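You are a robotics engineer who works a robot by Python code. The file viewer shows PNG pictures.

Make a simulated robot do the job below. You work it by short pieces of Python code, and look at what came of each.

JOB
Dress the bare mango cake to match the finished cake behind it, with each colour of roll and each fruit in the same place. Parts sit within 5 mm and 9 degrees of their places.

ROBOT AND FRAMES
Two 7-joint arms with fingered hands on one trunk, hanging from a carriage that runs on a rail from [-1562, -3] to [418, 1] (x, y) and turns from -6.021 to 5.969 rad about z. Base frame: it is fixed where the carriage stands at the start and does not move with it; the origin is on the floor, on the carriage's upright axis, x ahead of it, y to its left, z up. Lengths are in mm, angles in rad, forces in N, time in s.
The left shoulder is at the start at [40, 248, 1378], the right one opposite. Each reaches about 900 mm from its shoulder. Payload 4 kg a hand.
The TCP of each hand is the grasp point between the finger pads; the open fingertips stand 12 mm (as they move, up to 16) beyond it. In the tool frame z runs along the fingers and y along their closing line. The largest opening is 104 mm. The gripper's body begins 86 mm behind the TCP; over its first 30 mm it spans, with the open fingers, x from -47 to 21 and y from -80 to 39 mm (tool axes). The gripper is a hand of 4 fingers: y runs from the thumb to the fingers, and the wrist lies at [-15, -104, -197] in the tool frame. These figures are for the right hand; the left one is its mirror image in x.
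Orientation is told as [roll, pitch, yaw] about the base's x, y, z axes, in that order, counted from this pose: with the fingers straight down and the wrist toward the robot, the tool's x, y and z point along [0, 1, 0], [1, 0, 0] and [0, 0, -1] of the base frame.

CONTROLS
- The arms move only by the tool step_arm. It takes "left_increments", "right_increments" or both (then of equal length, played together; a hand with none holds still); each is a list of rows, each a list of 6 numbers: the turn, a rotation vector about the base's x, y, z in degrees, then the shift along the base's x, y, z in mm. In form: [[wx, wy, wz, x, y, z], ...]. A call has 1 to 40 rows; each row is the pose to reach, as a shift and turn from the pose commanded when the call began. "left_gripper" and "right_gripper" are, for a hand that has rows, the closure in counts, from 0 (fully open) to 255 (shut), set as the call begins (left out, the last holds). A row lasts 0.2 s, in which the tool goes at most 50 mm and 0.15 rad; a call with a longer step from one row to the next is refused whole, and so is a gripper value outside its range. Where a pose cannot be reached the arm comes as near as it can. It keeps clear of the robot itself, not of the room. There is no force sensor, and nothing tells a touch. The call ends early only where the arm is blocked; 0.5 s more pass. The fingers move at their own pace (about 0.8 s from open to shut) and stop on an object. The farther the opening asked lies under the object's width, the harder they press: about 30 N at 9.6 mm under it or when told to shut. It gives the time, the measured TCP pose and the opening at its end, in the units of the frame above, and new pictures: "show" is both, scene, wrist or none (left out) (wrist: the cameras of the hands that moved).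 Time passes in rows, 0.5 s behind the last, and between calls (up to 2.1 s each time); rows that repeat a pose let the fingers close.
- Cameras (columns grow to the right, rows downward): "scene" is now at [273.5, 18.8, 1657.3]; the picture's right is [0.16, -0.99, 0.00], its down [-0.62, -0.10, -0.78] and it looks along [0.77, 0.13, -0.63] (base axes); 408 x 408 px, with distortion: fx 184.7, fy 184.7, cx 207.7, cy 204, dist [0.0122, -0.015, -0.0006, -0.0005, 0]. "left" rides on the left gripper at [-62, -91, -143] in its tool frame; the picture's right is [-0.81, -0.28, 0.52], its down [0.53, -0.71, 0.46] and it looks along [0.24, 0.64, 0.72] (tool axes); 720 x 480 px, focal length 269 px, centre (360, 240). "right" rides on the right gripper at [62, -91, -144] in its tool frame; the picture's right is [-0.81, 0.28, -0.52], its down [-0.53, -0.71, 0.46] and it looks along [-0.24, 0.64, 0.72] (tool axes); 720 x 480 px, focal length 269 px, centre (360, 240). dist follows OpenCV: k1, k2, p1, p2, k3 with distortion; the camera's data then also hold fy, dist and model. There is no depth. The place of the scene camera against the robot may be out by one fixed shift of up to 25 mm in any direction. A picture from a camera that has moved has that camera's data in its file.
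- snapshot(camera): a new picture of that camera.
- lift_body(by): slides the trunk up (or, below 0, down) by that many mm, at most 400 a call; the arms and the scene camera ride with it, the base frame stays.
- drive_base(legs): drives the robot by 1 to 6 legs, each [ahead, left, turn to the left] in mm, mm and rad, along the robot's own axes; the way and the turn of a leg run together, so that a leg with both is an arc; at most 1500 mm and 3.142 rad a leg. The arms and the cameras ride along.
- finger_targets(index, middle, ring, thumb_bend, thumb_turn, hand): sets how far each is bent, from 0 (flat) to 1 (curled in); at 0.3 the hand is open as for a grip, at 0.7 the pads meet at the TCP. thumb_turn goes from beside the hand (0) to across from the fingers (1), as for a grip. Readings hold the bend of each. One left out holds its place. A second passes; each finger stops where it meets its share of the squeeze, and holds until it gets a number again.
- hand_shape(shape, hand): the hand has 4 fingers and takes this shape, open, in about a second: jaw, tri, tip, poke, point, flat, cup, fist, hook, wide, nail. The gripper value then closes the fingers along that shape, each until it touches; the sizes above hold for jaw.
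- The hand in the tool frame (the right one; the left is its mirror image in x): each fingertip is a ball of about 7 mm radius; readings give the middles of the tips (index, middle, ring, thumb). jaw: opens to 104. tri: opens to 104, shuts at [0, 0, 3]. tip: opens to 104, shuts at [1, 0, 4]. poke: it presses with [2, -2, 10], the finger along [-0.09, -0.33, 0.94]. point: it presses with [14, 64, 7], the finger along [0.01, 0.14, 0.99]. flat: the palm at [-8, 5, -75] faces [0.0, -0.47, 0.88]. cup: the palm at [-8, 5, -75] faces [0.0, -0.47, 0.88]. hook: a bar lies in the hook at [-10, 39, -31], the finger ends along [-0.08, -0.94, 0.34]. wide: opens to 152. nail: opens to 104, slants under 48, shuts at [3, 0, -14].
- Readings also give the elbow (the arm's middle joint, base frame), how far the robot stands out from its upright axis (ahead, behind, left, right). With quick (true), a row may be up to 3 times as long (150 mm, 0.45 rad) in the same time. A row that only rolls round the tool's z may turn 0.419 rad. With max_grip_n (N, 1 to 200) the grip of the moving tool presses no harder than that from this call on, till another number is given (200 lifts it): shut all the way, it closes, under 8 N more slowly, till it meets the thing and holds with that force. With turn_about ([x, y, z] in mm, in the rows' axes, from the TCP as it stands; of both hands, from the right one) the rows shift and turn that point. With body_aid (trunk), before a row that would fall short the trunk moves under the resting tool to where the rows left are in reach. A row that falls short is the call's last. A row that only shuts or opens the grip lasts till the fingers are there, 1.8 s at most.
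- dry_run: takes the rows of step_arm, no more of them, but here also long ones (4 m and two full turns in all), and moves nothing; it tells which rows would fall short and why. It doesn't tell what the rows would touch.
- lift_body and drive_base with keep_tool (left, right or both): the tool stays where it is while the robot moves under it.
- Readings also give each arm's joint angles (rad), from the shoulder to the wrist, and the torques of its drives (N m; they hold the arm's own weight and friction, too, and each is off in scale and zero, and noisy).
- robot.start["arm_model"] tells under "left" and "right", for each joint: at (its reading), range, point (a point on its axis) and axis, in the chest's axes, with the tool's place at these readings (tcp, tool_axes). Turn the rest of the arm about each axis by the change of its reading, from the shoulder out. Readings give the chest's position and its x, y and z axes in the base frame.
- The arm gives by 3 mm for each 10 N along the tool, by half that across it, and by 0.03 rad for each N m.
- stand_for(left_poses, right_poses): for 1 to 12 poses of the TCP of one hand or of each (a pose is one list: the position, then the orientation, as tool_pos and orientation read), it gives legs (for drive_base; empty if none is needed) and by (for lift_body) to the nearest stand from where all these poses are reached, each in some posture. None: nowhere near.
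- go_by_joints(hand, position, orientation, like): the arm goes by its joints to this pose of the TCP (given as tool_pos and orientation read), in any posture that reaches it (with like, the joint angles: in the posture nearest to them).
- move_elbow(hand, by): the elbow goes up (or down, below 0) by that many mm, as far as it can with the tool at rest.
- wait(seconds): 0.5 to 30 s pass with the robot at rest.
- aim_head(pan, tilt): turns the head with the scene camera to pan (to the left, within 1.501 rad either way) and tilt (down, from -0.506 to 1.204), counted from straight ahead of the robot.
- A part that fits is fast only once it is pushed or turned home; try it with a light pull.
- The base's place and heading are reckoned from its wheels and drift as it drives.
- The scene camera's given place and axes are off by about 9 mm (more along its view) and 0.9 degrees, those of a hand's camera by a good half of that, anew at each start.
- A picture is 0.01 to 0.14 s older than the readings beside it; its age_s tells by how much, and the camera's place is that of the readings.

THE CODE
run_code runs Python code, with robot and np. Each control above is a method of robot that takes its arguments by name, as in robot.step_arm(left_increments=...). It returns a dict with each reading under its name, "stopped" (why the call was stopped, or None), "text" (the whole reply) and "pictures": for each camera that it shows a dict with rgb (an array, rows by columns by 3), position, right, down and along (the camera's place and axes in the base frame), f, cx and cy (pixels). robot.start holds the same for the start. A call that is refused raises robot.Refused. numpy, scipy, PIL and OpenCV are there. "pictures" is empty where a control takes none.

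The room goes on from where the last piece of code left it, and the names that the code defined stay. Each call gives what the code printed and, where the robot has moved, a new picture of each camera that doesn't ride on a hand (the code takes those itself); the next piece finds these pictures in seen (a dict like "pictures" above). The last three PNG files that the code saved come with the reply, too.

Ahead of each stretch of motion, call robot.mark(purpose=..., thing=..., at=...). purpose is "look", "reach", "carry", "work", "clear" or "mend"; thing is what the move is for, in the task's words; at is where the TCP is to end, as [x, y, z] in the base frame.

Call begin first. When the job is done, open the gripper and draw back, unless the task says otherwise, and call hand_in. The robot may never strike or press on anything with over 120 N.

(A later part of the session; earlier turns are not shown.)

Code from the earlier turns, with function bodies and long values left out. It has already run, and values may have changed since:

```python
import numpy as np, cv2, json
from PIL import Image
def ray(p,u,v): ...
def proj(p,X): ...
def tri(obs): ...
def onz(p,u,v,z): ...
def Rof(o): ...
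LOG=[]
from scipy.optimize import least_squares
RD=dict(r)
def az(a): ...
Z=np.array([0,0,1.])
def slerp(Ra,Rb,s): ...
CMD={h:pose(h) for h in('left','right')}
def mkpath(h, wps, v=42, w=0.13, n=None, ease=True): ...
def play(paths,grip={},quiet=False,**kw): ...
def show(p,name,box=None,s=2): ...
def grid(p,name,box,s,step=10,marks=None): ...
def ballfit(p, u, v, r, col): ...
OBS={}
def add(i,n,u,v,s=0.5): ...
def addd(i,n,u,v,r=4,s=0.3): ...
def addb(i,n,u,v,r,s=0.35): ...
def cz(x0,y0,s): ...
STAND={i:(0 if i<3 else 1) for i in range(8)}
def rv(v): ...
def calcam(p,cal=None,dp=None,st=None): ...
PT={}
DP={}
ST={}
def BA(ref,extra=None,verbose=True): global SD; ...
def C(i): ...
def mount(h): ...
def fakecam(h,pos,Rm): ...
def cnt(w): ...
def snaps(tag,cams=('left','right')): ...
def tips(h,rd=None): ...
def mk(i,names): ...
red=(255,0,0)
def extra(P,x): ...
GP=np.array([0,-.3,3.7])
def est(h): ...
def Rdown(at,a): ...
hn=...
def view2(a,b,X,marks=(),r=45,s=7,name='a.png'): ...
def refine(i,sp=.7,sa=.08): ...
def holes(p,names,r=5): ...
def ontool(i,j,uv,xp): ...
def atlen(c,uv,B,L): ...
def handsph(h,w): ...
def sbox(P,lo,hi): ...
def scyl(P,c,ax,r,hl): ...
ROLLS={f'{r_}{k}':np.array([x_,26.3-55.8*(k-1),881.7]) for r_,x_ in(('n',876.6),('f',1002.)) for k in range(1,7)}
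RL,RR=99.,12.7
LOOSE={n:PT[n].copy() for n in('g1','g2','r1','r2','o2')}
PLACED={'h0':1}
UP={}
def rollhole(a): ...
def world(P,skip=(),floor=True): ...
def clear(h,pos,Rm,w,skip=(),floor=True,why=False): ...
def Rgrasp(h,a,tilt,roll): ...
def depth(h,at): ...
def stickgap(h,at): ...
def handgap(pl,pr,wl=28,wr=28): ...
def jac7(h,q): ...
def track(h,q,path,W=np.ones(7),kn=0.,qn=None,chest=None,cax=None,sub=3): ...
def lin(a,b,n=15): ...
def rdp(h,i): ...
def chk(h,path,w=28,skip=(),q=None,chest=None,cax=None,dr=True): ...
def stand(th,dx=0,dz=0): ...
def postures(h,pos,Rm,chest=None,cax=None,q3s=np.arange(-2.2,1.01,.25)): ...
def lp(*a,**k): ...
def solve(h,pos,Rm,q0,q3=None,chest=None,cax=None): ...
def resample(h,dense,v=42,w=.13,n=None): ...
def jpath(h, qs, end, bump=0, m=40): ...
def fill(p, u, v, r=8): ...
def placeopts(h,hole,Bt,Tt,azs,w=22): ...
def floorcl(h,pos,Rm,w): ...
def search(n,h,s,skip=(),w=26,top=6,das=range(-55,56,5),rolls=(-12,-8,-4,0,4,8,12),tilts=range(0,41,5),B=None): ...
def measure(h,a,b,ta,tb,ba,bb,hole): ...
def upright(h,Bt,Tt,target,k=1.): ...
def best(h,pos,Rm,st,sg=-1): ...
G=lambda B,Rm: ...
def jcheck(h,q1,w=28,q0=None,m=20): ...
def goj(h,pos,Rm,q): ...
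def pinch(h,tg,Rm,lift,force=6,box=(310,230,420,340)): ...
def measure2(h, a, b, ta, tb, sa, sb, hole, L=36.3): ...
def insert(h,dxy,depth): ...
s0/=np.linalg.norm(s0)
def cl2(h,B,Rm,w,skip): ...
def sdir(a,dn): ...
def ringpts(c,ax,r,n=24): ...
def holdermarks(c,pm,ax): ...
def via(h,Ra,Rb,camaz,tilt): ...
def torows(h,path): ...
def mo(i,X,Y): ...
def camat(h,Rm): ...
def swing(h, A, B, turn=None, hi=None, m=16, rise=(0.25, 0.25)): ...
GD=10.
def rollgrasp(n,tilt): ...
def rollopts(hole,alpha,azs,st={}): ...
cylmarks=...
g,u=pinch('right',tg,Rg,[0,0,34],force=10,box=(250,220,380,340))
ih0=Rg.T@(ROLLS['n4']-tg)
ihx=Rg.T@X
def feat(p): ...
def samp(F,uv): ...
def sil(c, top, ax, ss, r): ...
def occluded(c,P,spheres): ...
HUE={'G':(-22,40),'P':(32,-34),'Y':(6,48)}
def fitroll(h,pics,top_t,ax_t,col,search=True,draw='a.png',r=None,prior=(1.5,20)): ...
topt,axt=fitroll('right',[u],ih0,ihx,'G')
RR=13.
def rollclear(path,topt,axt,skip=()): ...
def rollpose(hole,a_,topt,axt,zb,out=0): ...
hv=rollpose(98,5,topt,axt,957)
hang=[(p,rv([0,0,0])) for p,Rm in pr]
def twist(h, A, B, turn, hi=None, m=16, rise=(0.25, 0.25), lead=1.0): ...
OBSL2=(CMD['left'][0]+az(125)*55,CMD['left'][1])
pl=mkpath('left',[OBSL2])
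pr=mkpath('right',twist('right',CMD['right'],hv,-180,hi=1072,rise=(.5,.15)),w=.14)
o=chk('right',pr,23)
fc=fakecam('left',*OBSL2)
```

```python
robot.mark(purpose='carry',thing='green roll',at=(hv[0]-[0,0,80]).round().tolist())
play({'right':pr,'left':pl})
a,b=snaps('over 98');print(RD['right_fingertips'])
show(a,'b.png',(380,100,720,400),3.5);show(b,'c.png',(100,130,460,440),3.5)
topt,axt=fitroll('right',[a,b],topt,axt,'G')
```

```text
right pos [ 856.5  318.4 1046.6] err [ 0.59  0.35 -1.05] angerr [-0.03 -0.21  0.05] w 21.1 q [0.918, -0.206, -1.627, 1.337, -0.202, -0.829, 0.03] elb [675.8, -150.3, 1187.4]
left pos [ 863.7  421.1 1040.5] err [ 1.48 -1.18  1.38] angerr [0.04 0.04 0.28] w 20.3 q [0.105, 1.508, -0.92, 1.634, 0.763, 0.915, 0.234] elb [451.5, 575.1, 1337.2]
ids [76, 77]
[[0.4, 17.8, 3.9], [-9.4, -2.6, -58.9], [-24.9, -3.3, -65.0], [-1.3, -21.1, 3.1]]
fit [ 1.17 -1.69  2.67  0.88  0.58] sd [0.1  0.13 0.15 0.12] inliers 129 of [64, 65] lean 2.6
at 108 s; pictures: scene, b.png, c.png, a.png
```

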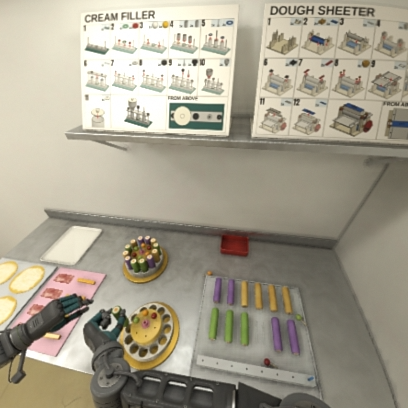

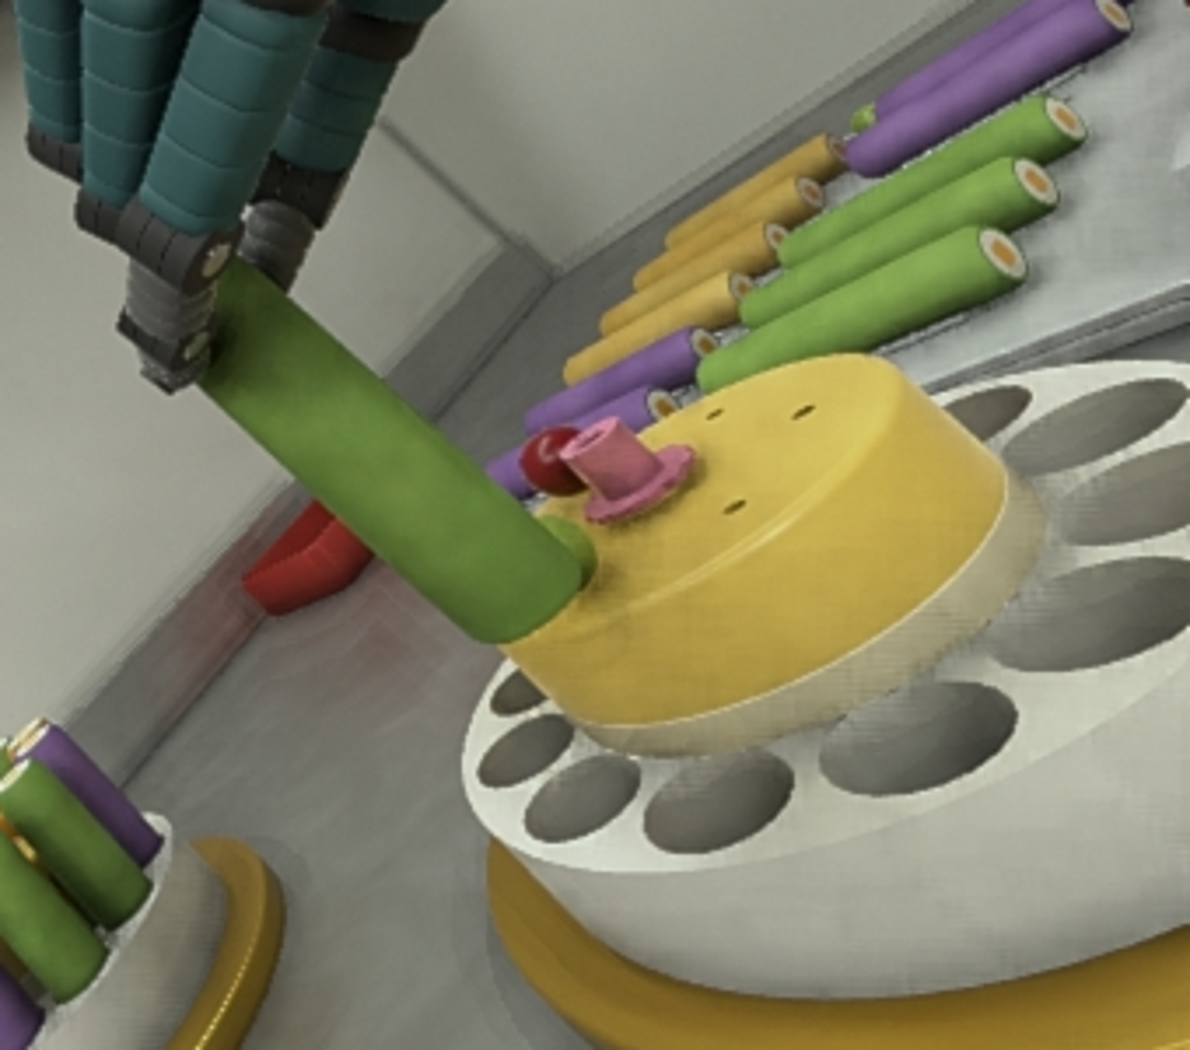

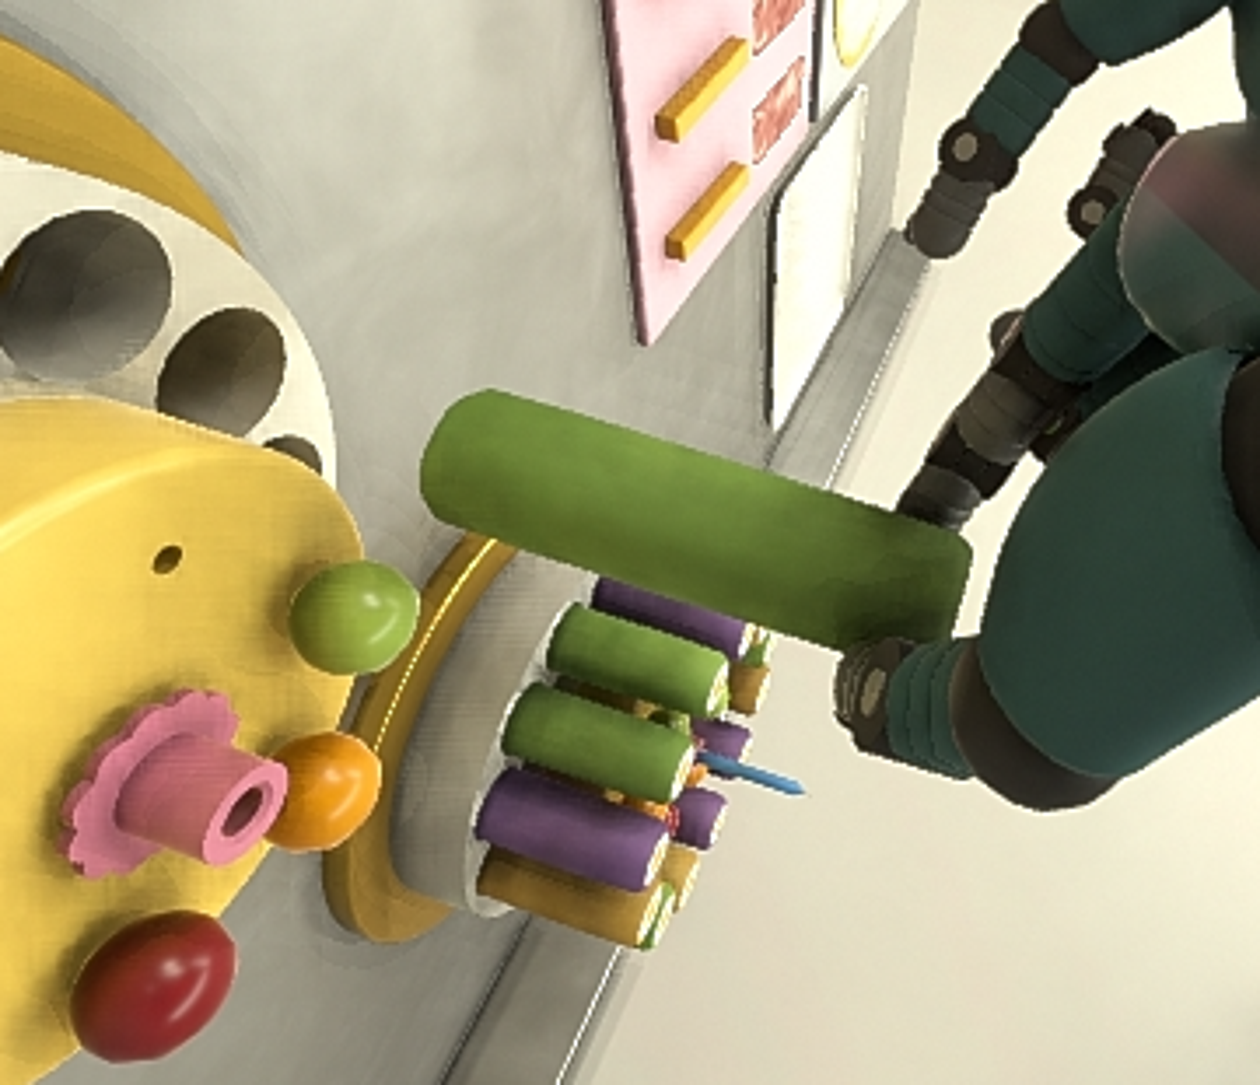

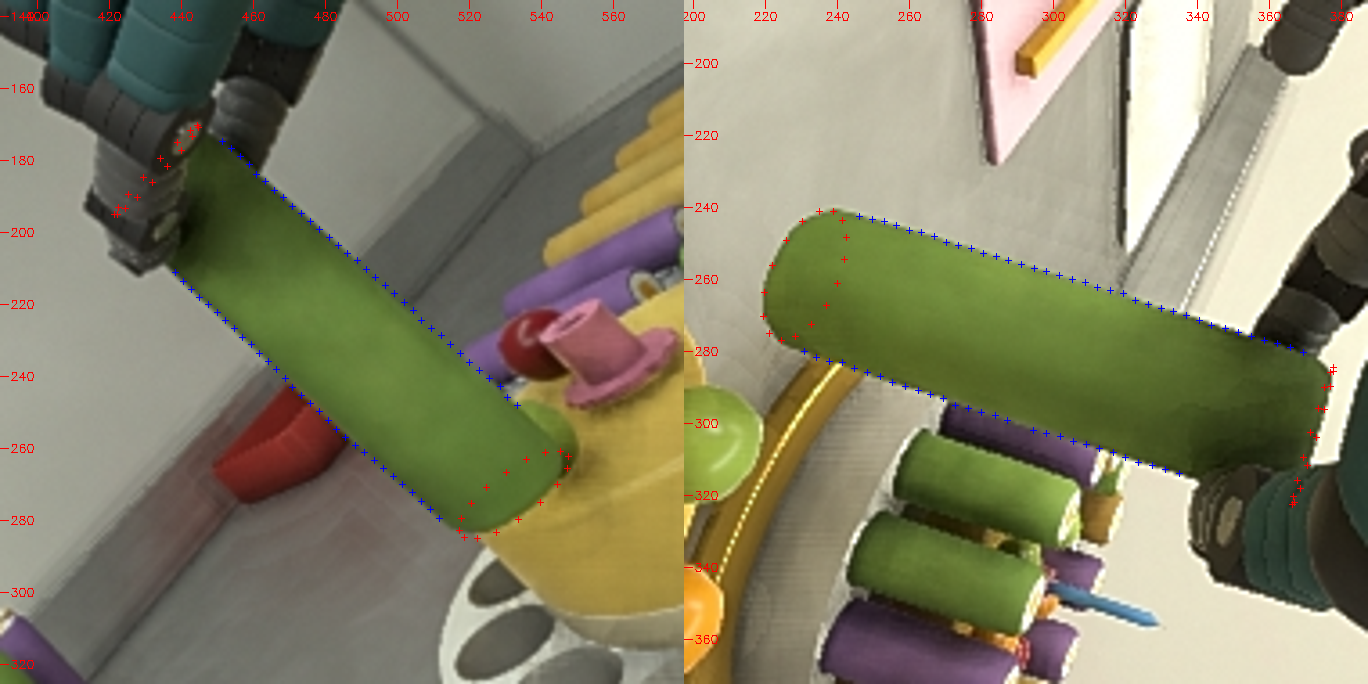

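```python
RG=dict(R=66.1,r=14.45,z=PT['hc'][2]-37.8,ph=8.1,dx=0.,dy=0.)
HOLES=[8+30*k-(360 if 8+30*k>180 else 0) for k in range(12)]
def rollhole(a_,g=None):
    g=RG if g is None else g
    return np.r_[(PT['hc']+g['R']*az(a_-8+g['ph']))[:2]+[g['dx'],g['dy']],g['z']]
def handballs(p):
    out=[]
    for h in('left','right'):
        S=handsph(h,max(p['rd'][h+'_width'],15));t=np.array(p['rd'][h+'_tool_pos']);Rm=Rof(p['rd'][h+'_orientation'])
        if h==p['cam']: S=S[S[:,2]>-140]
        out.append(np.c_[t+S[:,:3]@Rm.T,S[:,3]+2])
    return np.vstack(out)
def rimedges(p,W=3,held=None):
    c=C(p);SP=handballs(p)
    if held is not None: SP=np.vstack([SP,np.c_[held[0]+np.linspace(0,RL,14)[:,None]*held[1],np.full(14,RR+2)]])
    g=cv2.GaussianBlur(p['rgb'][...,2].astype(np.float32),(0,0),.6);an=np.linspace(0,2*np.pi,40,endpoint=False);E=[]
    for a_ in HOLES:
        if a_ in UP: continue
        n=np.c_[np.cos(an),np.sin(an),0*an];P=rollhole(a_)+RG['r']*n
        if ((P-c['position'])@c['along']).min()<30: continue
        uv=proj(c,P);d=proj(c,P+np.cross(Z,n)*.5)-uv;d/=np.linalg.norm(d,axis=1,keepdims=True);nn=np.c_[-d[:,1],d[:,0]];o_=((proj(c,P+n)-uv)*nn).sum(1);nn*=np.sign(o_)[:,None]
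        ok=~occluded(c,P+[0,0,2.5],SP)&(uv[:,0]>6)&(uv[:,0]<713)&(uv[:,1]>6)&(uv[:,1]<473)&(np.linalg.norm(P[:,:2]-PT['hc'][:2],axis=1)>57)
        tt=np.arange(-W-1,W+1.01,.25);pr_=samp(g,uv[:,None]+tt[None,:,None]*nn[:,None]);g_=pr_[:,8:]-pr_[:,:-8];k=g_.argmax(1);ok&=(g_.max(1)>22)&(k>0)&(k<g_.shape[1]-1)
        for j in np.nonzero(ok)[0]: E.append((a_,an[j],*(uv[j]+tt[4:-4][k[j]]*nn[j]),*nn[j]))
    return np.array(E).reshape(-1,6)
def rimres(c,E,g=None):
    g=RG if g is None else g;a_=np.radians(E[:,0]-8+g['ph'])
    P=np.c_[PT['hc'][0]+g['dx']+g['R']*np.cos(a_)+g['r']*np.cos(E[:,1]),PT['hc'][1]+g['dy']+g['R']*np.sin(a_)+g['r']*np.sin(E[:,1]),np.full(len(E),g['z'])]
    return ((proj(c,P)-E[:,2:4])*E[:,4:6]).sum(1)
holes(a,['h120','h180','h240'],4);holes(b,['h120'],7);add(a['id'],'mouth',*cz(380,100,3.5)(596,437));add(b['id'],'mouth',*cz(100,130,3.5)(245,811));add(70,'mouth',*cz(533,211,8)(242,244));add(71,'mouth',*cz(255,252,8)(411,352))
STAND.update({i:1 for i in range(3,len(LOG))})
OBS.pop((30,'g1'),None);OBS.pop((30,'g1t'),None)
BA(1,extra)
EE={i:rimedges(LOG[i]) for i in(6,19,32,33,46,76,77)};print({i:len(e) for i,e in EE.items()})
keys=list(RG)
s=least_squares(lambda x:np.concatenate([rimres(C(i),e,dict(zip(keys,x))) for i,e in EE.items()]),[RG[k] for k in keys],loss='cauchy',f_scale=.5)
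RG=dict(zip(keys,map(float,s.x)));print(RG,PT['hc'],[round(float(np.median(np.abs(rimres(C(i),e)))),2) for i,e in EE.items()])
```

```text
cost 198.79090945173778 dof 538
left [ 2.66  2.12  9.13 -0.91  0.27 -0.39] sd [0.28 0.28 0.41 0.07 0.05 0.05]
right [-2.29  5.05  3.    0.18 -0.38 -0.02] sd [0.3  0.28 0.38 0.06 0.06 0.05]
scene [ 13.5  -11.54  -6.92  -0.28   0.36   0.42] sd [4.48 5.   1.88 0.35 0.28 0.23]
stands {0: array([ 0.18, -0.88,  0.01, -0.02])}
71 right 4 rms 0.47 [ 0.3  -0.21  0.13 -0.01 -0.01  0.01] []
72 right 5 rms 0.42 [ 0.32 -0.12  0.11  0.   -0.01 -0.  ] []
76 left 4 rms 0.76 [-0.72 -0.39  0.21 -0.02  0.02 -0.03] []
77 right 2 rms 0.27 [ 0.2  -0.14  0.24 -0.   -0.   -0.  ] []
{6: 315, 19: 185, 32: 223, 33: 135, 46: 124, 76: 203, 77: 95}
{'R': 65.98513054959128, 'r': 14.712313428184016, 'z': 904.1128320597297, 'ph': 8.403134304471802, 'dx': 0.10317305143597615, 'dy': 0.03310272020438708} [868.41 251.47 942.21] [0.21, 0.18, 0.19, 0.33, 0.24, 0.18, 0.27]
at 108 s; pictures: none, as the robot has not moved
```

```python
def fix(p,held=None,v=False):
    i=p['id'];ns=[n for (j,n) in OBS if j==i and n in PT and n[0]!='x'];A=np.array([OBS[(i,n)] for n in ns]).reshape(-1,3);X=np.array([PT[n] for n in ns]).reshape(-1,3)
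    for W in(3.5,2):
        E=rimedges(p,W,held)
        def f(d):
            q=calcam(p,None,d,ST.get(STAND[i]));r=[d/[.7,.7,.7,.08,.08,.08]]
            if len(ns): r.append(((proj(q,X)-A[:,:2])/A[:,2:]).ravel())
            if len(E): e=rimres(q,E)/.4;r.append(np.sign(e)*np.sqrt(np.log1p(e*e))*.45)
            return np.concatenate(r)
        s=least_squares(f,DP.get(i,np.zeros(6)));DP[i]=s.x
    print('fix',p['cam'],len(E),'edges',len(ns),'pts',s.x,'med %.2f'%(np.median(np.abs(rimres(C(p),E))) if len(E) else 0))
def heldw(h,topt,axt): t,Rm=est(h);return t+Rm@topt,Rm@axt
def seeroll(hole,a,b,topt,axt,col,search=False):
    hw=heldw('right',topt,axt);fix(a,hw);fix(b,hw)
    topt,axt=fitroll('right',[a,b],topt,axt,col,search=search,r=13.3);top,ax=heldw('right',topt,axt)
    print('bottom-hole',top+RL*ax-rollhole(hole),'axis',ax);return topt,axt
topt,axt=seeroll(98,a,b,topt,axt,'G')
def rollto(hole,topt,axt,dz,out=0):
    return upright('right',topt,topt+RL*axt,rollhole(hole)+out*az(hole)+[0,0,dz])
w1=rollto(98,topt,axt,42,2);w2=rollto(98,topt,axt,4,.3)
play({'right':mkpath('right',[w1,w2],v=22)})
a,b=snaps('at 98');topt,axt=seeroll(98,a,b,topt,axt,'G')
```

```text
fix left 200 edges 4 pts [-0.61 -0.57  0.08 -0.04  0.05 -0.04] med 0.24
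fix right 93 edges 2 pts [-0.   -0.19  0.39  0.02  0.01  0.01] med 0.24
fit [-0.46  0.78  0.08  0.02  0.25] sd [0.1  0.12 0.15 0.12] inliers 129 of [64, 66] lean 2.7
bottom-hole [-1.43 -1.09 52.89] axis [-0.04 -0.02 -1.  ]
right pos [855.  318.5 998.3] err [ 1.55  0.94 -0.39] angerr [-0.16 -0.04  0.08] w 21.1 q [0.77, -0.218, -1.611, 1.216, -0.443, -0.728, 0.101] elb [643.5, -146.9, 1153.0]
ids [78, 79]
fix left 165 edges 0 pts [-0.71 -0.68  0.07 -0.03  0.04 -0.04] med 0.23
fix right 93 edges 0 pts [-0.28  0.06 -0.36  0.02 -0.01 -0.  ] med 0.22
fit [-0.27  0.42 -0.03 -0.14  0.21] sd [0.11 0.14 0.16 0.13] inliers 110 of [56, 54] lean 0.1
bottom-hole [-0.95  0.26  2.73] axis [-0.  0. -1.]
at 110 s; pictures: scene, a.png
```

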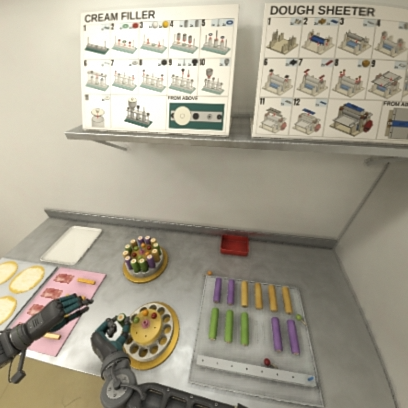

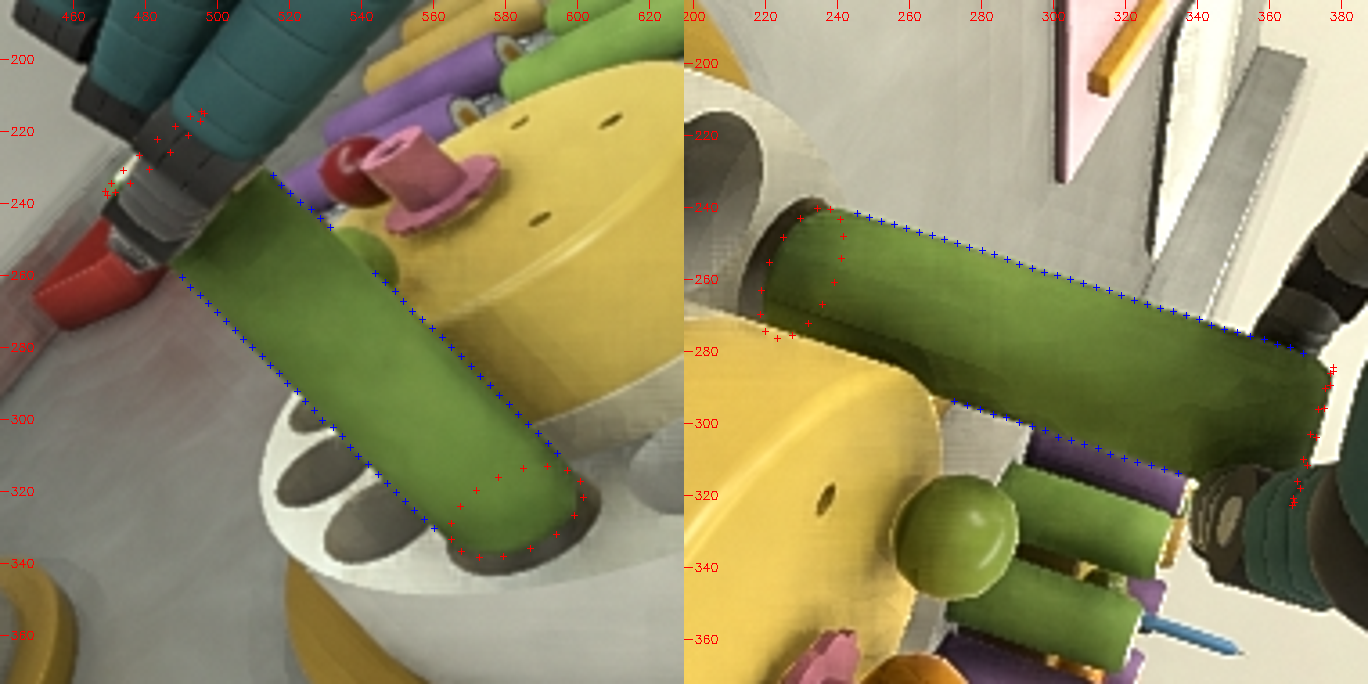

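```python
def maxdepth(hole,topt,axt,w=31,m=2.):
    t,Rm=est('right');top=t+Rm@topt;d0=rollhole(hole)[:2]-(top+RL*Rm@axt)[:2];zb=(top+RL*Rm@axt)[2]-RG['z']
    for dep in np.arange(29,3,-1.):
        c_=clear('right',t+np.r_[d0,-(zb+dep)],Rm,w,(),True,True)
        if c_[0]>=m: break
    return d0,zb,dep,c_
d0,zb,dep,c_=maxdepth(98,topt,axt);print(d0,zb,dep,c_)
robot.mark(purpose='work',thing='green roll into its hole',at=(est('right')[0]-[0,0,zb+dep]).round().tolist())
p0,Rc=CMD['right'];d=np.r_[d0,0];D_=zb+dep
play({'right':[(p0+d-Z*z,Rc) for z in(2,7,16,D_)]})
a,b=snaps('in 98');t2,a2=seeroll(98,a,b,topt,axt,'G');print(RD['right_width'],t2-topt)
```

```text
[ 0.95 -0.26] 2.7276783590135665 27.0 (2.4, 'ph60', [0.0, -26.0, 8.0, 4.0])
right pos [854.  317.8 968.2] err [-0.39  0.5  -0.76] angerr [-0.16 -0.04  0.08] w 21.2 q [0.724, -0.239, -1.616, 1.122, -0.539, -0.672, 0.171] elb [632.3, -137.3, 1147.4]
ids [80, 81]
fix left 161 edges 0 pts [-0.65 -0.71 -0.   -0.02  0.04 -0.04] med 0.21
fix right 108 edges 0 pts [-0.22 -0.2   0.11  0.02 -0.01 -0.  ] med 0.22
fit [ 0.04  0.06  0.18 -0.41  0.23] sd [0.15 0.22 0.3  0.23] inliers 67 of [35, 33] lean 0.6
bottom-hole [ -0.81   1.09 -26.32] axis [-0.01  0.01 -1.  ]
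21.2 [ 0.01 -0.03 -0.03]
at 111 s; pictures: scene, a.png
```

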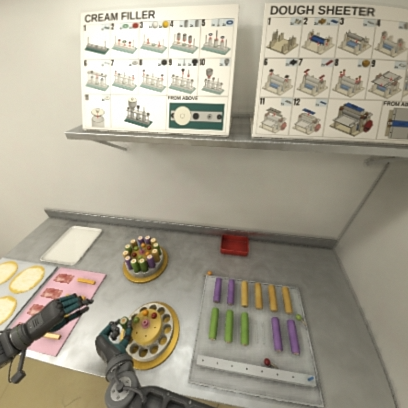

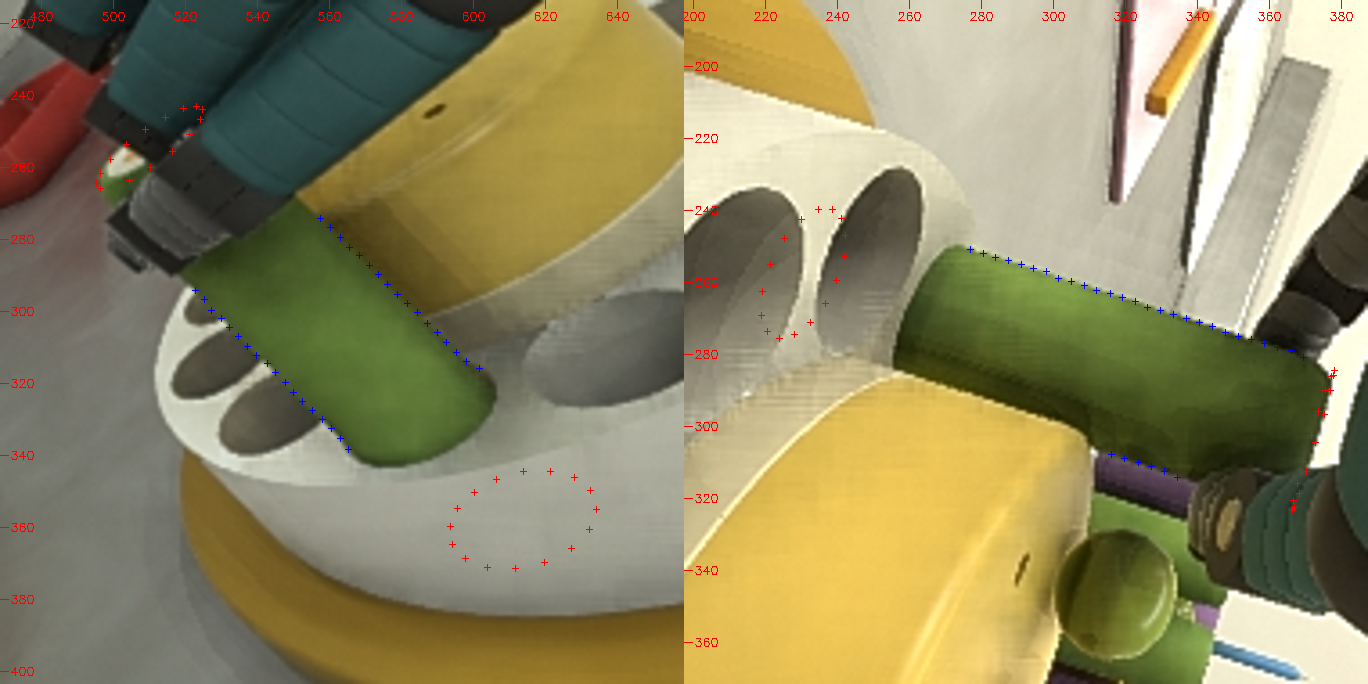

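```python
def release(a_,w=31,up=50):
    play({'right':[CMD['right']]},grip={'right':cnt(w+1)},quiet=True)
    p0,Rc=CMD['right'];bk=-az(a_)
    play({'right':[(p0+bk*1+Z*7,Rc),(p0+bk*5+Z*24,Rc),(p0+bk*12+Z*up,Rc)]})
robot.mark(purpose='clear',thing='green roll',at=(est('right')[0]+[-12,0,50]).round().tolist())
release(5);UP[98]='G'
a,b=snaps('after 98');fix(a);fix(b)
top=rollhole(98);top[2]=972.5
ca,cb=view2(a,b,top-[0,0,15],list(ringpts(top,Z,13,16)),r=55,s=6)
fa,fb=fill(a,*proj(C(a),top)),fill(b,*proj(C(b),top));print(fa,fb)
if fa and fb: print(tri([(C(a),*fa),(C(b),*fb)]),top)
```

```text
right pos [ 842.5  315.4 1020. ] err [ 0.06 -0.86  1.04] angerr [-0.17  0.07  0.08] w 32.2 q [0.771, -0.195, -1.592, 1.312, -0.398, -0.789, 0.033] elb [644.0, -153.0, 1156.8]
ids [82, 83]
fix left 155 edges 0 pts [-0.7  -0.6   0.06 -0.03  0.04 -0.04] med 0.21
fix right 72 edges 0 pts [-0.3   0.64 -0.36  0.02  0.01 -0.  ] med 0.22
origins [(np.int64(474), np.int64(218)), (np.int64(217), np.int64(225))]
(np.float64(513.3684210526316), np.float64(259.42105263157896)) (np.float64(293.0), np.float64(286.0))
(array([859.23, 317.55, 972.28]), [0.2, 0.2]) [858.87 316.78 972.5 ]
at 113 s; pictures: scene, a.png
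```

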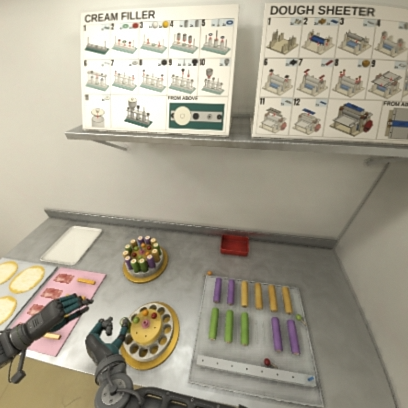

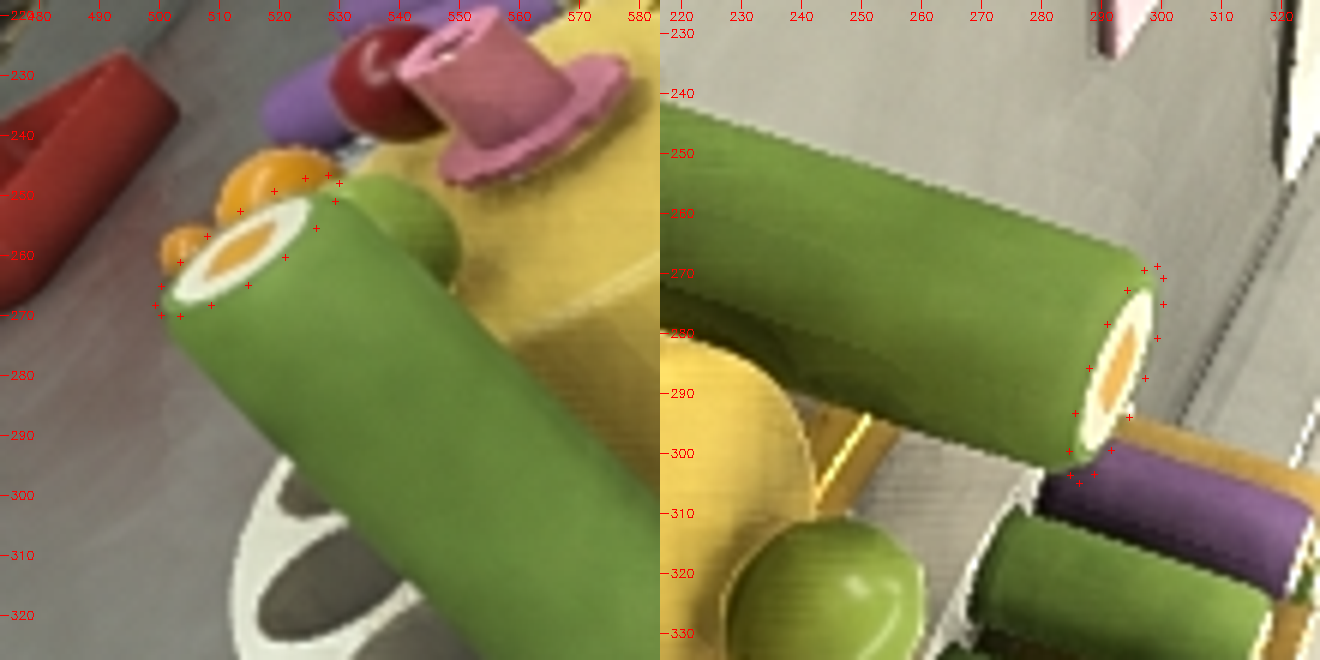

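```python
Rr1=Rgrasp('right',-157,32,12);tr1=LOOSE['r1']+[0,0,.4]-Rr1@GP;at=Rr1.T@s0
print(clear('right',tr1,Rr1,26,('r1',),True,True),cl2('right',LOOSE['r1']+[0,0,.4],Rr1,26,('r1',)),depth('right',at),stickgap('right',at))
placeopts('right','h120',GP,GP+36.3*at,[-40,-20,0,20,40],w=22)
pre=(tr1+[4,0,30],Rr1)
pr=mkpath('right',swing('right',CMD['right'],pre,hi=1025,rise=(.1,.5)),w=.13);o=chk('right',pr,26);print([(float(x[0][5].round(2)),int(x[2][3][1])) for x in o[::2]],handgap([CMD['left']],pr))
```

```text
(-0.9, 'tray', [0.0, 20.0, 4.0, 7.0]) (4.2, 'rack') 14.728771828936335 2.644033598778407
-40 depth 13.0 (0.8, 'cake', [0.0, -22.0, -2.0, 9.0]) cam az 137 h 25 []
-20 depth 12.0 (1.3, 'cake', [0.0, -25.0, -7.0, 10.0]) cam az 157 h 25 []
0 depth 12.0 (0.8, 'cake', [0.0, -28.0, -12.0, 11.0]) cam az 177 h 25 [([0.2, -0.3, -1.2, 1.1, -1.6, -0.9, 1.3], 0.08), ([0.2, -0.3, -1.2, 1.1, 1.5, 0.9, -1.8], 0.08)]
20 depth 11.0 (1.0, 'cake', [0.0, -31.0, -18.0, 12.0]) cam az -163 h 25 [([0.3, -0.1, -1.2, 1.3, -1.6, -0.5, 1.3], 0.29), ([0.3, -0.1, -1.2, 1.3, 1.6, 0.5, -1.8], 0.29)]
40 depth 11.0 (1.0, 'cake', [0.0, -31.0, -18.0, 12.0]) cam az -143 h 25 [([-0.1, -0.4, -0.5, 1.3, 1.5, -0.5, -2.4], 0.01), ([0.4, 0.0, -1.2, 1.3, -2.1, -0.2, 2.0], 0.42), ([0.4, 0.0, -1.2, 1.3, 1.1, 0.2, -1.2], 0.42)]
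right rows 16 min clear (10.9, 'rack', [0.0, 20.0, 4.0, 7.0]) at 15 forearm 85 ikerr 0.0 end q [ 1.04  0.38 -1.47  0.96  1.77 -1.59 -1.21] elb [ 701. -339. 1223.] min elb y -395.0
    every row is in reach
[(-0.8, -161), (-0.86, -201), (-0.91, -260), (-0.96, -319), (-1.05, -365), (-1.2, -391), (-1.38, -390), (-1.55, -354)] (70, 0)
at 113 s; pictures: scene
```

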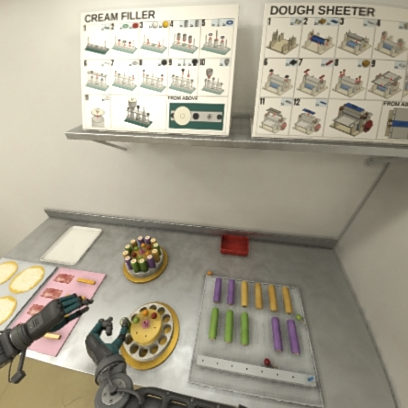

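```python
robot.mark(purpose='reach',thing='red fruit',at=tr1.round().tolist())
play({'right':pr},grip={'right':cnt(26)})
b,=snaps('pre r1',['right'])
for n in('k2','k3','k4'): 
    u_,v_=proj(C(b),PT[n]);print(n,u_,v_)
grid(b,'a.png',(200,150,440,400),4.5,20,mk(b['id'],['r1','r1t','k1','k2','k3','k4','k5','k6','k7'])+[(*x,red) for x in proj(C(b),tips('right'))])
```

```text
right pos [ 849.1 -155.9  911.7] err [ 0.81  0.04 -0.31] angerr [ 0.16  0.28 -0.28] w 25.9 q [1.023, 0.37, -1.428, 0.942, 1.744, -1.613, -1.211] elb [697.5, -332.9, 1220.6]
ids [84]
k2 435.00067833522564 152.17729090459756
k3 408.0427026350653 181.49021858355835
k4 377.11381892707857 215.31941172031887
at 117 s; pictures: scene, a.png
```

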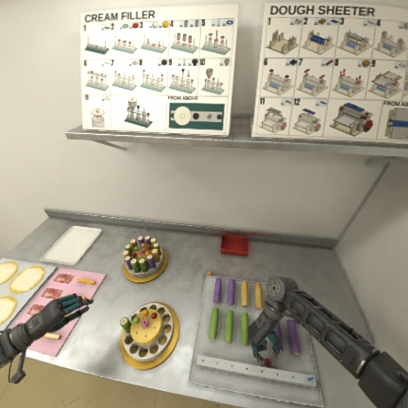

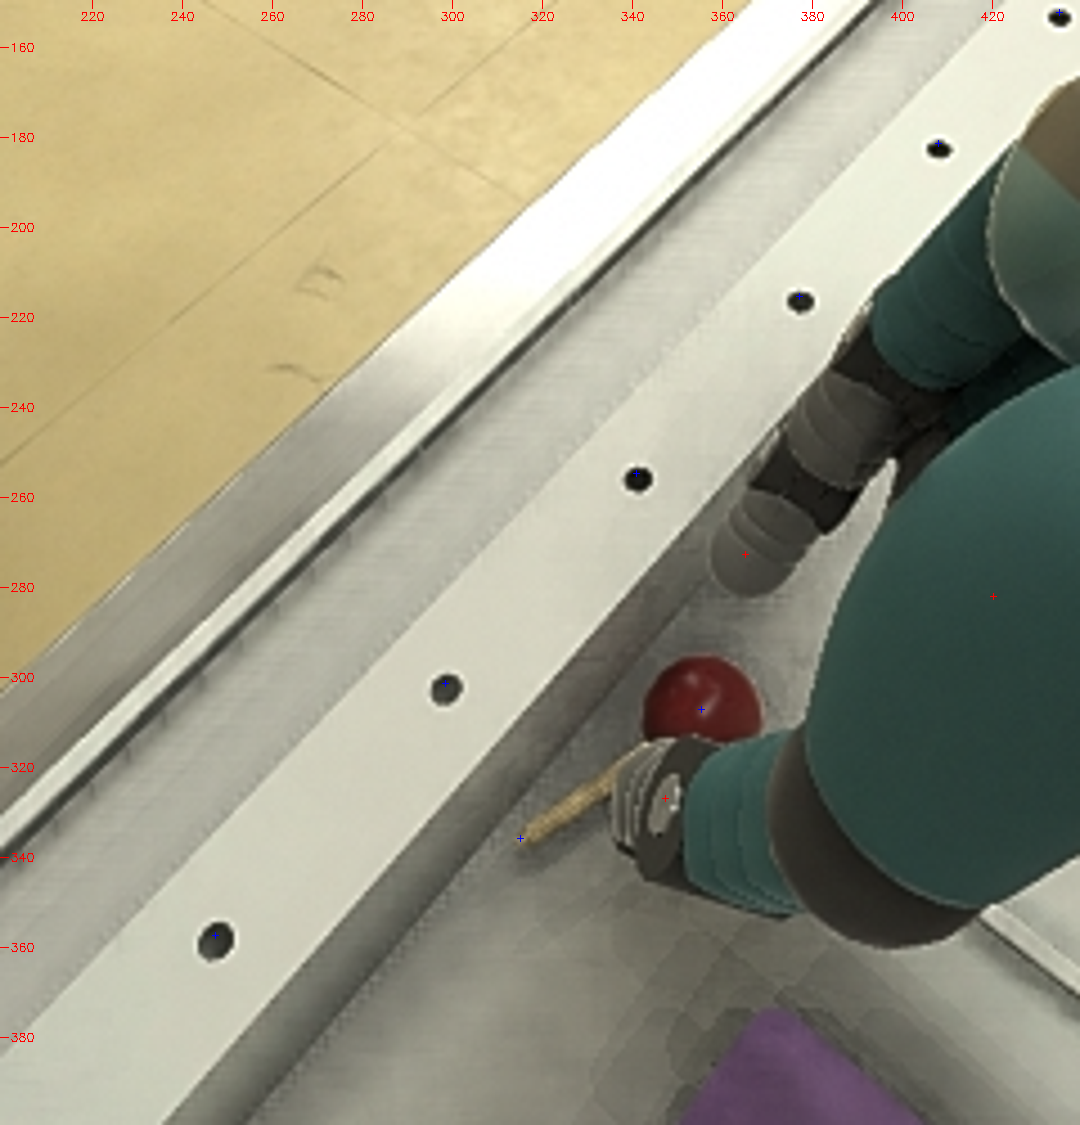

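```python
for n in('k2','k3','k4','k5','k6','k7'): addd(84,n,*(proj(C(b),PT[n])+[0,1]),6)
c=cz(200,150,4.5);addb(84,'r1',*c(703,713),13,.5);add(84,'r1t',*c(521,843));BA(1,extra,0);print(PT['r1'],PT['r1t'],DP[84])
LOOSE['r1']=np.r_[PT['r1'][:2],878.6];tr1=LOOSE['r1']+[0,0,.4]-Rr1@GP
g,u=pinch('right',tr1,Rr1,[6,0,32],box=(290,240,400,350))
```

```text
[ 842.98 -157.83  879.26] [ 832.89 -191.53  877.65] [-0.44  0.37  0.59  0.02  0.01  0.01]
right pos [ 846.1 -154.9  882.9] err [1.88 1.7  0.93] angerr [0.13 0.02 0.14] w 15.9 q [0.99, 0.328, -1.436, 0.866, 1.71, -1.58, -1.264] elb [698.3, -323.6, 1207.9]
[[1.3, 16.1, 4.0], [-8.2, -2.5, -52.6], [-25.3, -7.6, -61.3], [0.4, -14.3, 3.2]]
ids [85]
tcp-target [1.46 1.54 0.88]
lifted width 16.3 [[0.1, 17.0, 3.9], [-7.3, -3.3, -55.2], [-24.8, -6.0, -62.1], [-0.4, -14.6, 2.9]]
ids [86]
at 121 s; pictures: scene, a.png
```

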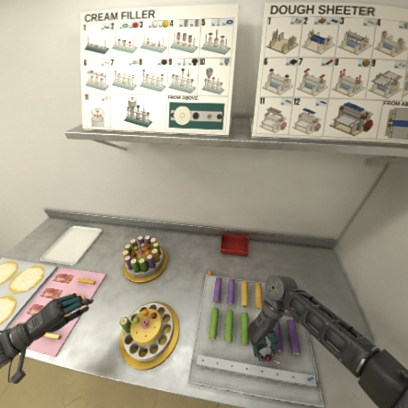

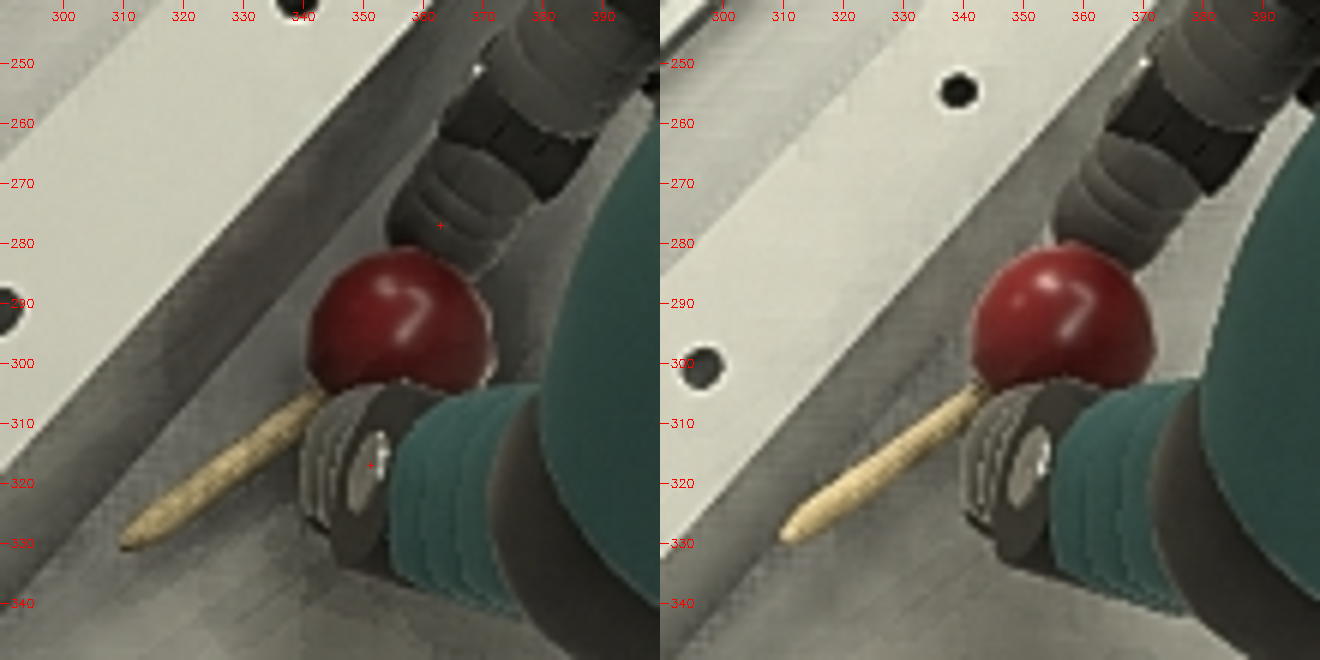

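```python
c=cz(290,240,6);ub=ballfit(u,*c(1063-660,333),15.3,'r');own=c(779-660,540);t,Rm=C(g)['tool']
B=onz(C(g),*ub[:2],879.);Tp=min(atlen(C(g),own,B,36.3),key=lambda x:abs(x[2]-877));print(ub,B,Tp,onz(C(g),*own,877.4));Tp=onz(C(g),*own,877.4)
Bt=Rm.T@(B-t);Tt=Rm.T@(Tp-t);at=(Tt-Bt)/np.linalg.norm(Tt-Bt);print(Bt,Tt,at)
LOOSE.pop('r1')
placeopts('right','h120',Bt,Tt,[0,10,20,50],w=20)
for a_ in(5,15,50):
    Rp=Rdown(at,a_);tp=PT['h120']+[0,0,12]-Rp@Tt
    pr=mkpath('right',swing('right',CMD['right'],(tp,Rp),hi=1025,rise=(.4,.15)),w=.13);o=chk('right',pr,17);print([(float(x[0][5].round(2)),int(x[2][3][1])) for x in o[::2]],handgap([CMD['left']],pr))
```

```text
(np.float64(356.67930017778076), np.float64(295.6556840062651), np.float64(0.05175161425085939)) [ 842.79 -155.54  879.  ] [ 833.07 -190.48  877.42] [ 833.06 -190.48  877.4 ]
[0.76 1.22 4.84] [ 16.12 -26.03  23.25] [ 0.42 -0.75  0.51]
0 depth 12.0 (1.3, 'cake', [0.0, -27.0, -12.0, 11.0]) cam az 177 h 25 [([0.2, -0.3, -1.2, 1.1, -1.6, -0.9, 1.3], 0.08), ([0.2, -0.3, -1.2, 1.1, 1.5, 0.9, -1.8], 0.08)]
10 depth 12.0 (0.8, 'cake', [0.0, -27.0, -12.0, 11.0]) cam az -173 h 25 [([0.2, -0.2, -1.2, 1.2, -1.6, -0.7, 1.3], 0.2), ([0.2, -0.2, -1.2, 1.2, 1.5, 0.7, -1.8], 0.2)]
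20 depth 11.0 (1.3, 'cake', [0.0, -30.0, -18.0, 12.0]) cam az -163 h 25 [([0.3, -0.1, -1.2, 1.3, -1.6, -0.5, 1.4], 0.3), ([0.3, -0.1, -1.2, 1.3, 1.6, 0.5, -1.8], 0.3)]
50 depth 11.0 (1.1, 'cake', [0.0, -30.0, -18.0, 12.0]) cam az -133 h 25 [([0.0, -0.3, -0.5, 1.3, 1.5, -0.6, -2.2], 0.07), ([0.5, 0.1, -1.2, 1.3, 0.0, 0.2, -0.0], 0.46)]
right rows 19 min clear (23.3, 'rack', [0.0, 15.0, 4.0, 7.0]) at 0 forearm 49 ikerr 0.0 end q [ 0.08 -0.31 -1.04  1.18 -1.83 -0.7   1.32] elb [ 468. -120. 1079.] min elb y -431.0
    every row is in reach
[(-1.58, -351), (-1.44, -393), (-1.21, -420), (-0.92, -430), (-0.6, -422), (-0.52, -384), (-0.58, -306), (-0.5, -211), (-0.47, -142), (-0.7, -119)] (113, 18)
right rows 18 min clear (23.6, 'phc', [0.0, -18.0, 8.0, 4.0]) at 17 forearm 55 ikerr 20.6 end q [ 0.07 -0.23 -1.    1.29 -1.84 -0.47  1.34] elb [ 468. -147. 1069.] min elb y -425.0
    every row is in reach
[(-1.58, -351), (-1.44, -393), (-1.21, -418), (-0.92, -424), (-0.59, -412), (-0.47, -371), (-0.49, -291), (-0.33, -191), (-0.17, -122)] (117, 17)
right rows 15 min clear (18.1, 'phc', [0.0, -16.0, 3.0, 8.0]) at 14 forearm 78 ikerr 0.2 end q [ 0.19 -0.11 -0.81  1.32  1.87 -0.37 -2.25] elb [ 509. -188. 1067.] min elb y -401.0
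    every row is in reach
[(-1.58, -352), (-1.46, -389), (-1.24, -401), (-0.95, -389), (-0.65, -360), (-0.36, -320), (-0.1, -273), (-0.37, -188)] (124, 14)
at 121 s; pictures: scene
```

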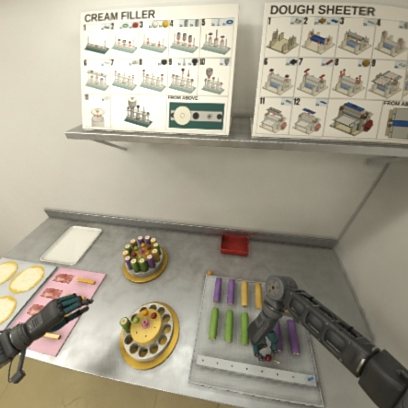

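```python
def swing(h,A,B,turn=None,hi=None,m=16,rise=(.25,.25),lag=1.,lead=1.):
    (p0,Ra),(p1,Rb)=A,B;d=(camat(h,Rb)[0]-camat(h,Ra)[0]+180)%360-180
    if turn is not None: d+=360*round((turn-d)/360)
    Rb0=rv([0,0,-d])@Rb;out=[];sm=lambda x:np.sin(np.clip(x,0,1)*np.pi/2)
    for s in np.linspace(0,1,m+1)[1:]:
        u=s*s*(3-2*s)*.6+.4*s;u=1-(1-u)**lead;p=p0+(p1-p0)*u;r_=s**lag
        if hi is not None: p[2]=min(p0[2]+(hi-p0[2])*sm(s/rise[0]),p1[2]+(hi-p1[2])*sm((1-s)/rise[1]))
        out.append((p,rv([0,0,d*r_])@slerp(Ra,Rb0,r_)))
    return out
Rp=Rdown(at,6);tp=PT['h120']+[0,0,12]-Rp@Tt
pr=mkpath('right',swing('right',CMD['right'],(tp,Rp),hi=1030,rise=(.3,.15),lag=1.25,lead=1.6),w=.13);o=chk('right',pr,17);print([(float(x[0][5].round(2)),int(x[2][3][1])) for x in o[::2]],handgap([CMD['left']],pr))
tipcl=min(min(v.min() for v in world((p_+R_@Tt)[None]).values()) for p_,R_ in pr);print('tip clear',tipcl)
robot.mark(purpose='carry',thing='red fruit',at=tp.round().tolist())
if min(x[2][3][1] for x in o)>-405 and tipcl>5:
    play({'right':pr})
    a,b=snaps('over h120');print(RD['right_fingertips'])
    t,Rm=est('right')
    ca,cb=view2(a,b,PT['h120']+[0,0,22],[t+Rm@Tt,t+Rm@Bt]+[PT[n] for n in hn],r=55,s=6)
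```

```text
right rows 20 min clear (25.2, 'phc', [0.0, -18.0, 8.0, 4.0]) at 19 forearm 108 ikerr 0.0 end q [ 0.09 -0.3  -1.06  1.19 -1.8  -0.69  1.31] elb [ 472. -125. 1077.] min elb y -372.0
    right hand would fall short: row 18 (row 18: the arm would meet the robot's body; short by 12.0 mm and 0.122 rad; the last pose is in reach with the trunk moved by -50.0 mm; with body_aid the robot looks for a place from which the rows are in reach)
[(-1.6, -345), (-1.54, -366), (-1.35, -371), (-1.05, -361), (-0.74, -345), (-0.56, -320), (-0.6, -274), (-0.59, -220), (-0.49, -160), (-0.6, -130)] (112, 17)
tip clear 11.963503045523112
right pos [ 838.6  265.6 1025.2] err [ 1.85 -4.43 32.89] angerr [ 1.42 11.61 11.4 ] w 15.1 q [0.187, -0.145, -1.091, 1.499, -1.002, -0.562, 0.78] elb [501.9, -172.7, 1067.6]
ids [87, 88]
[[1.2, 15.8, 3.4], [-8.1, -2.2, -56.4], [-24.9, -5.5, -63.3], [0.0, -15.0, 3.3]]
origins [(np.int64(513), np.int64(167)), (np.int64(229), np.int64(292))]
at 125 s; pictures: scene, a.png
```

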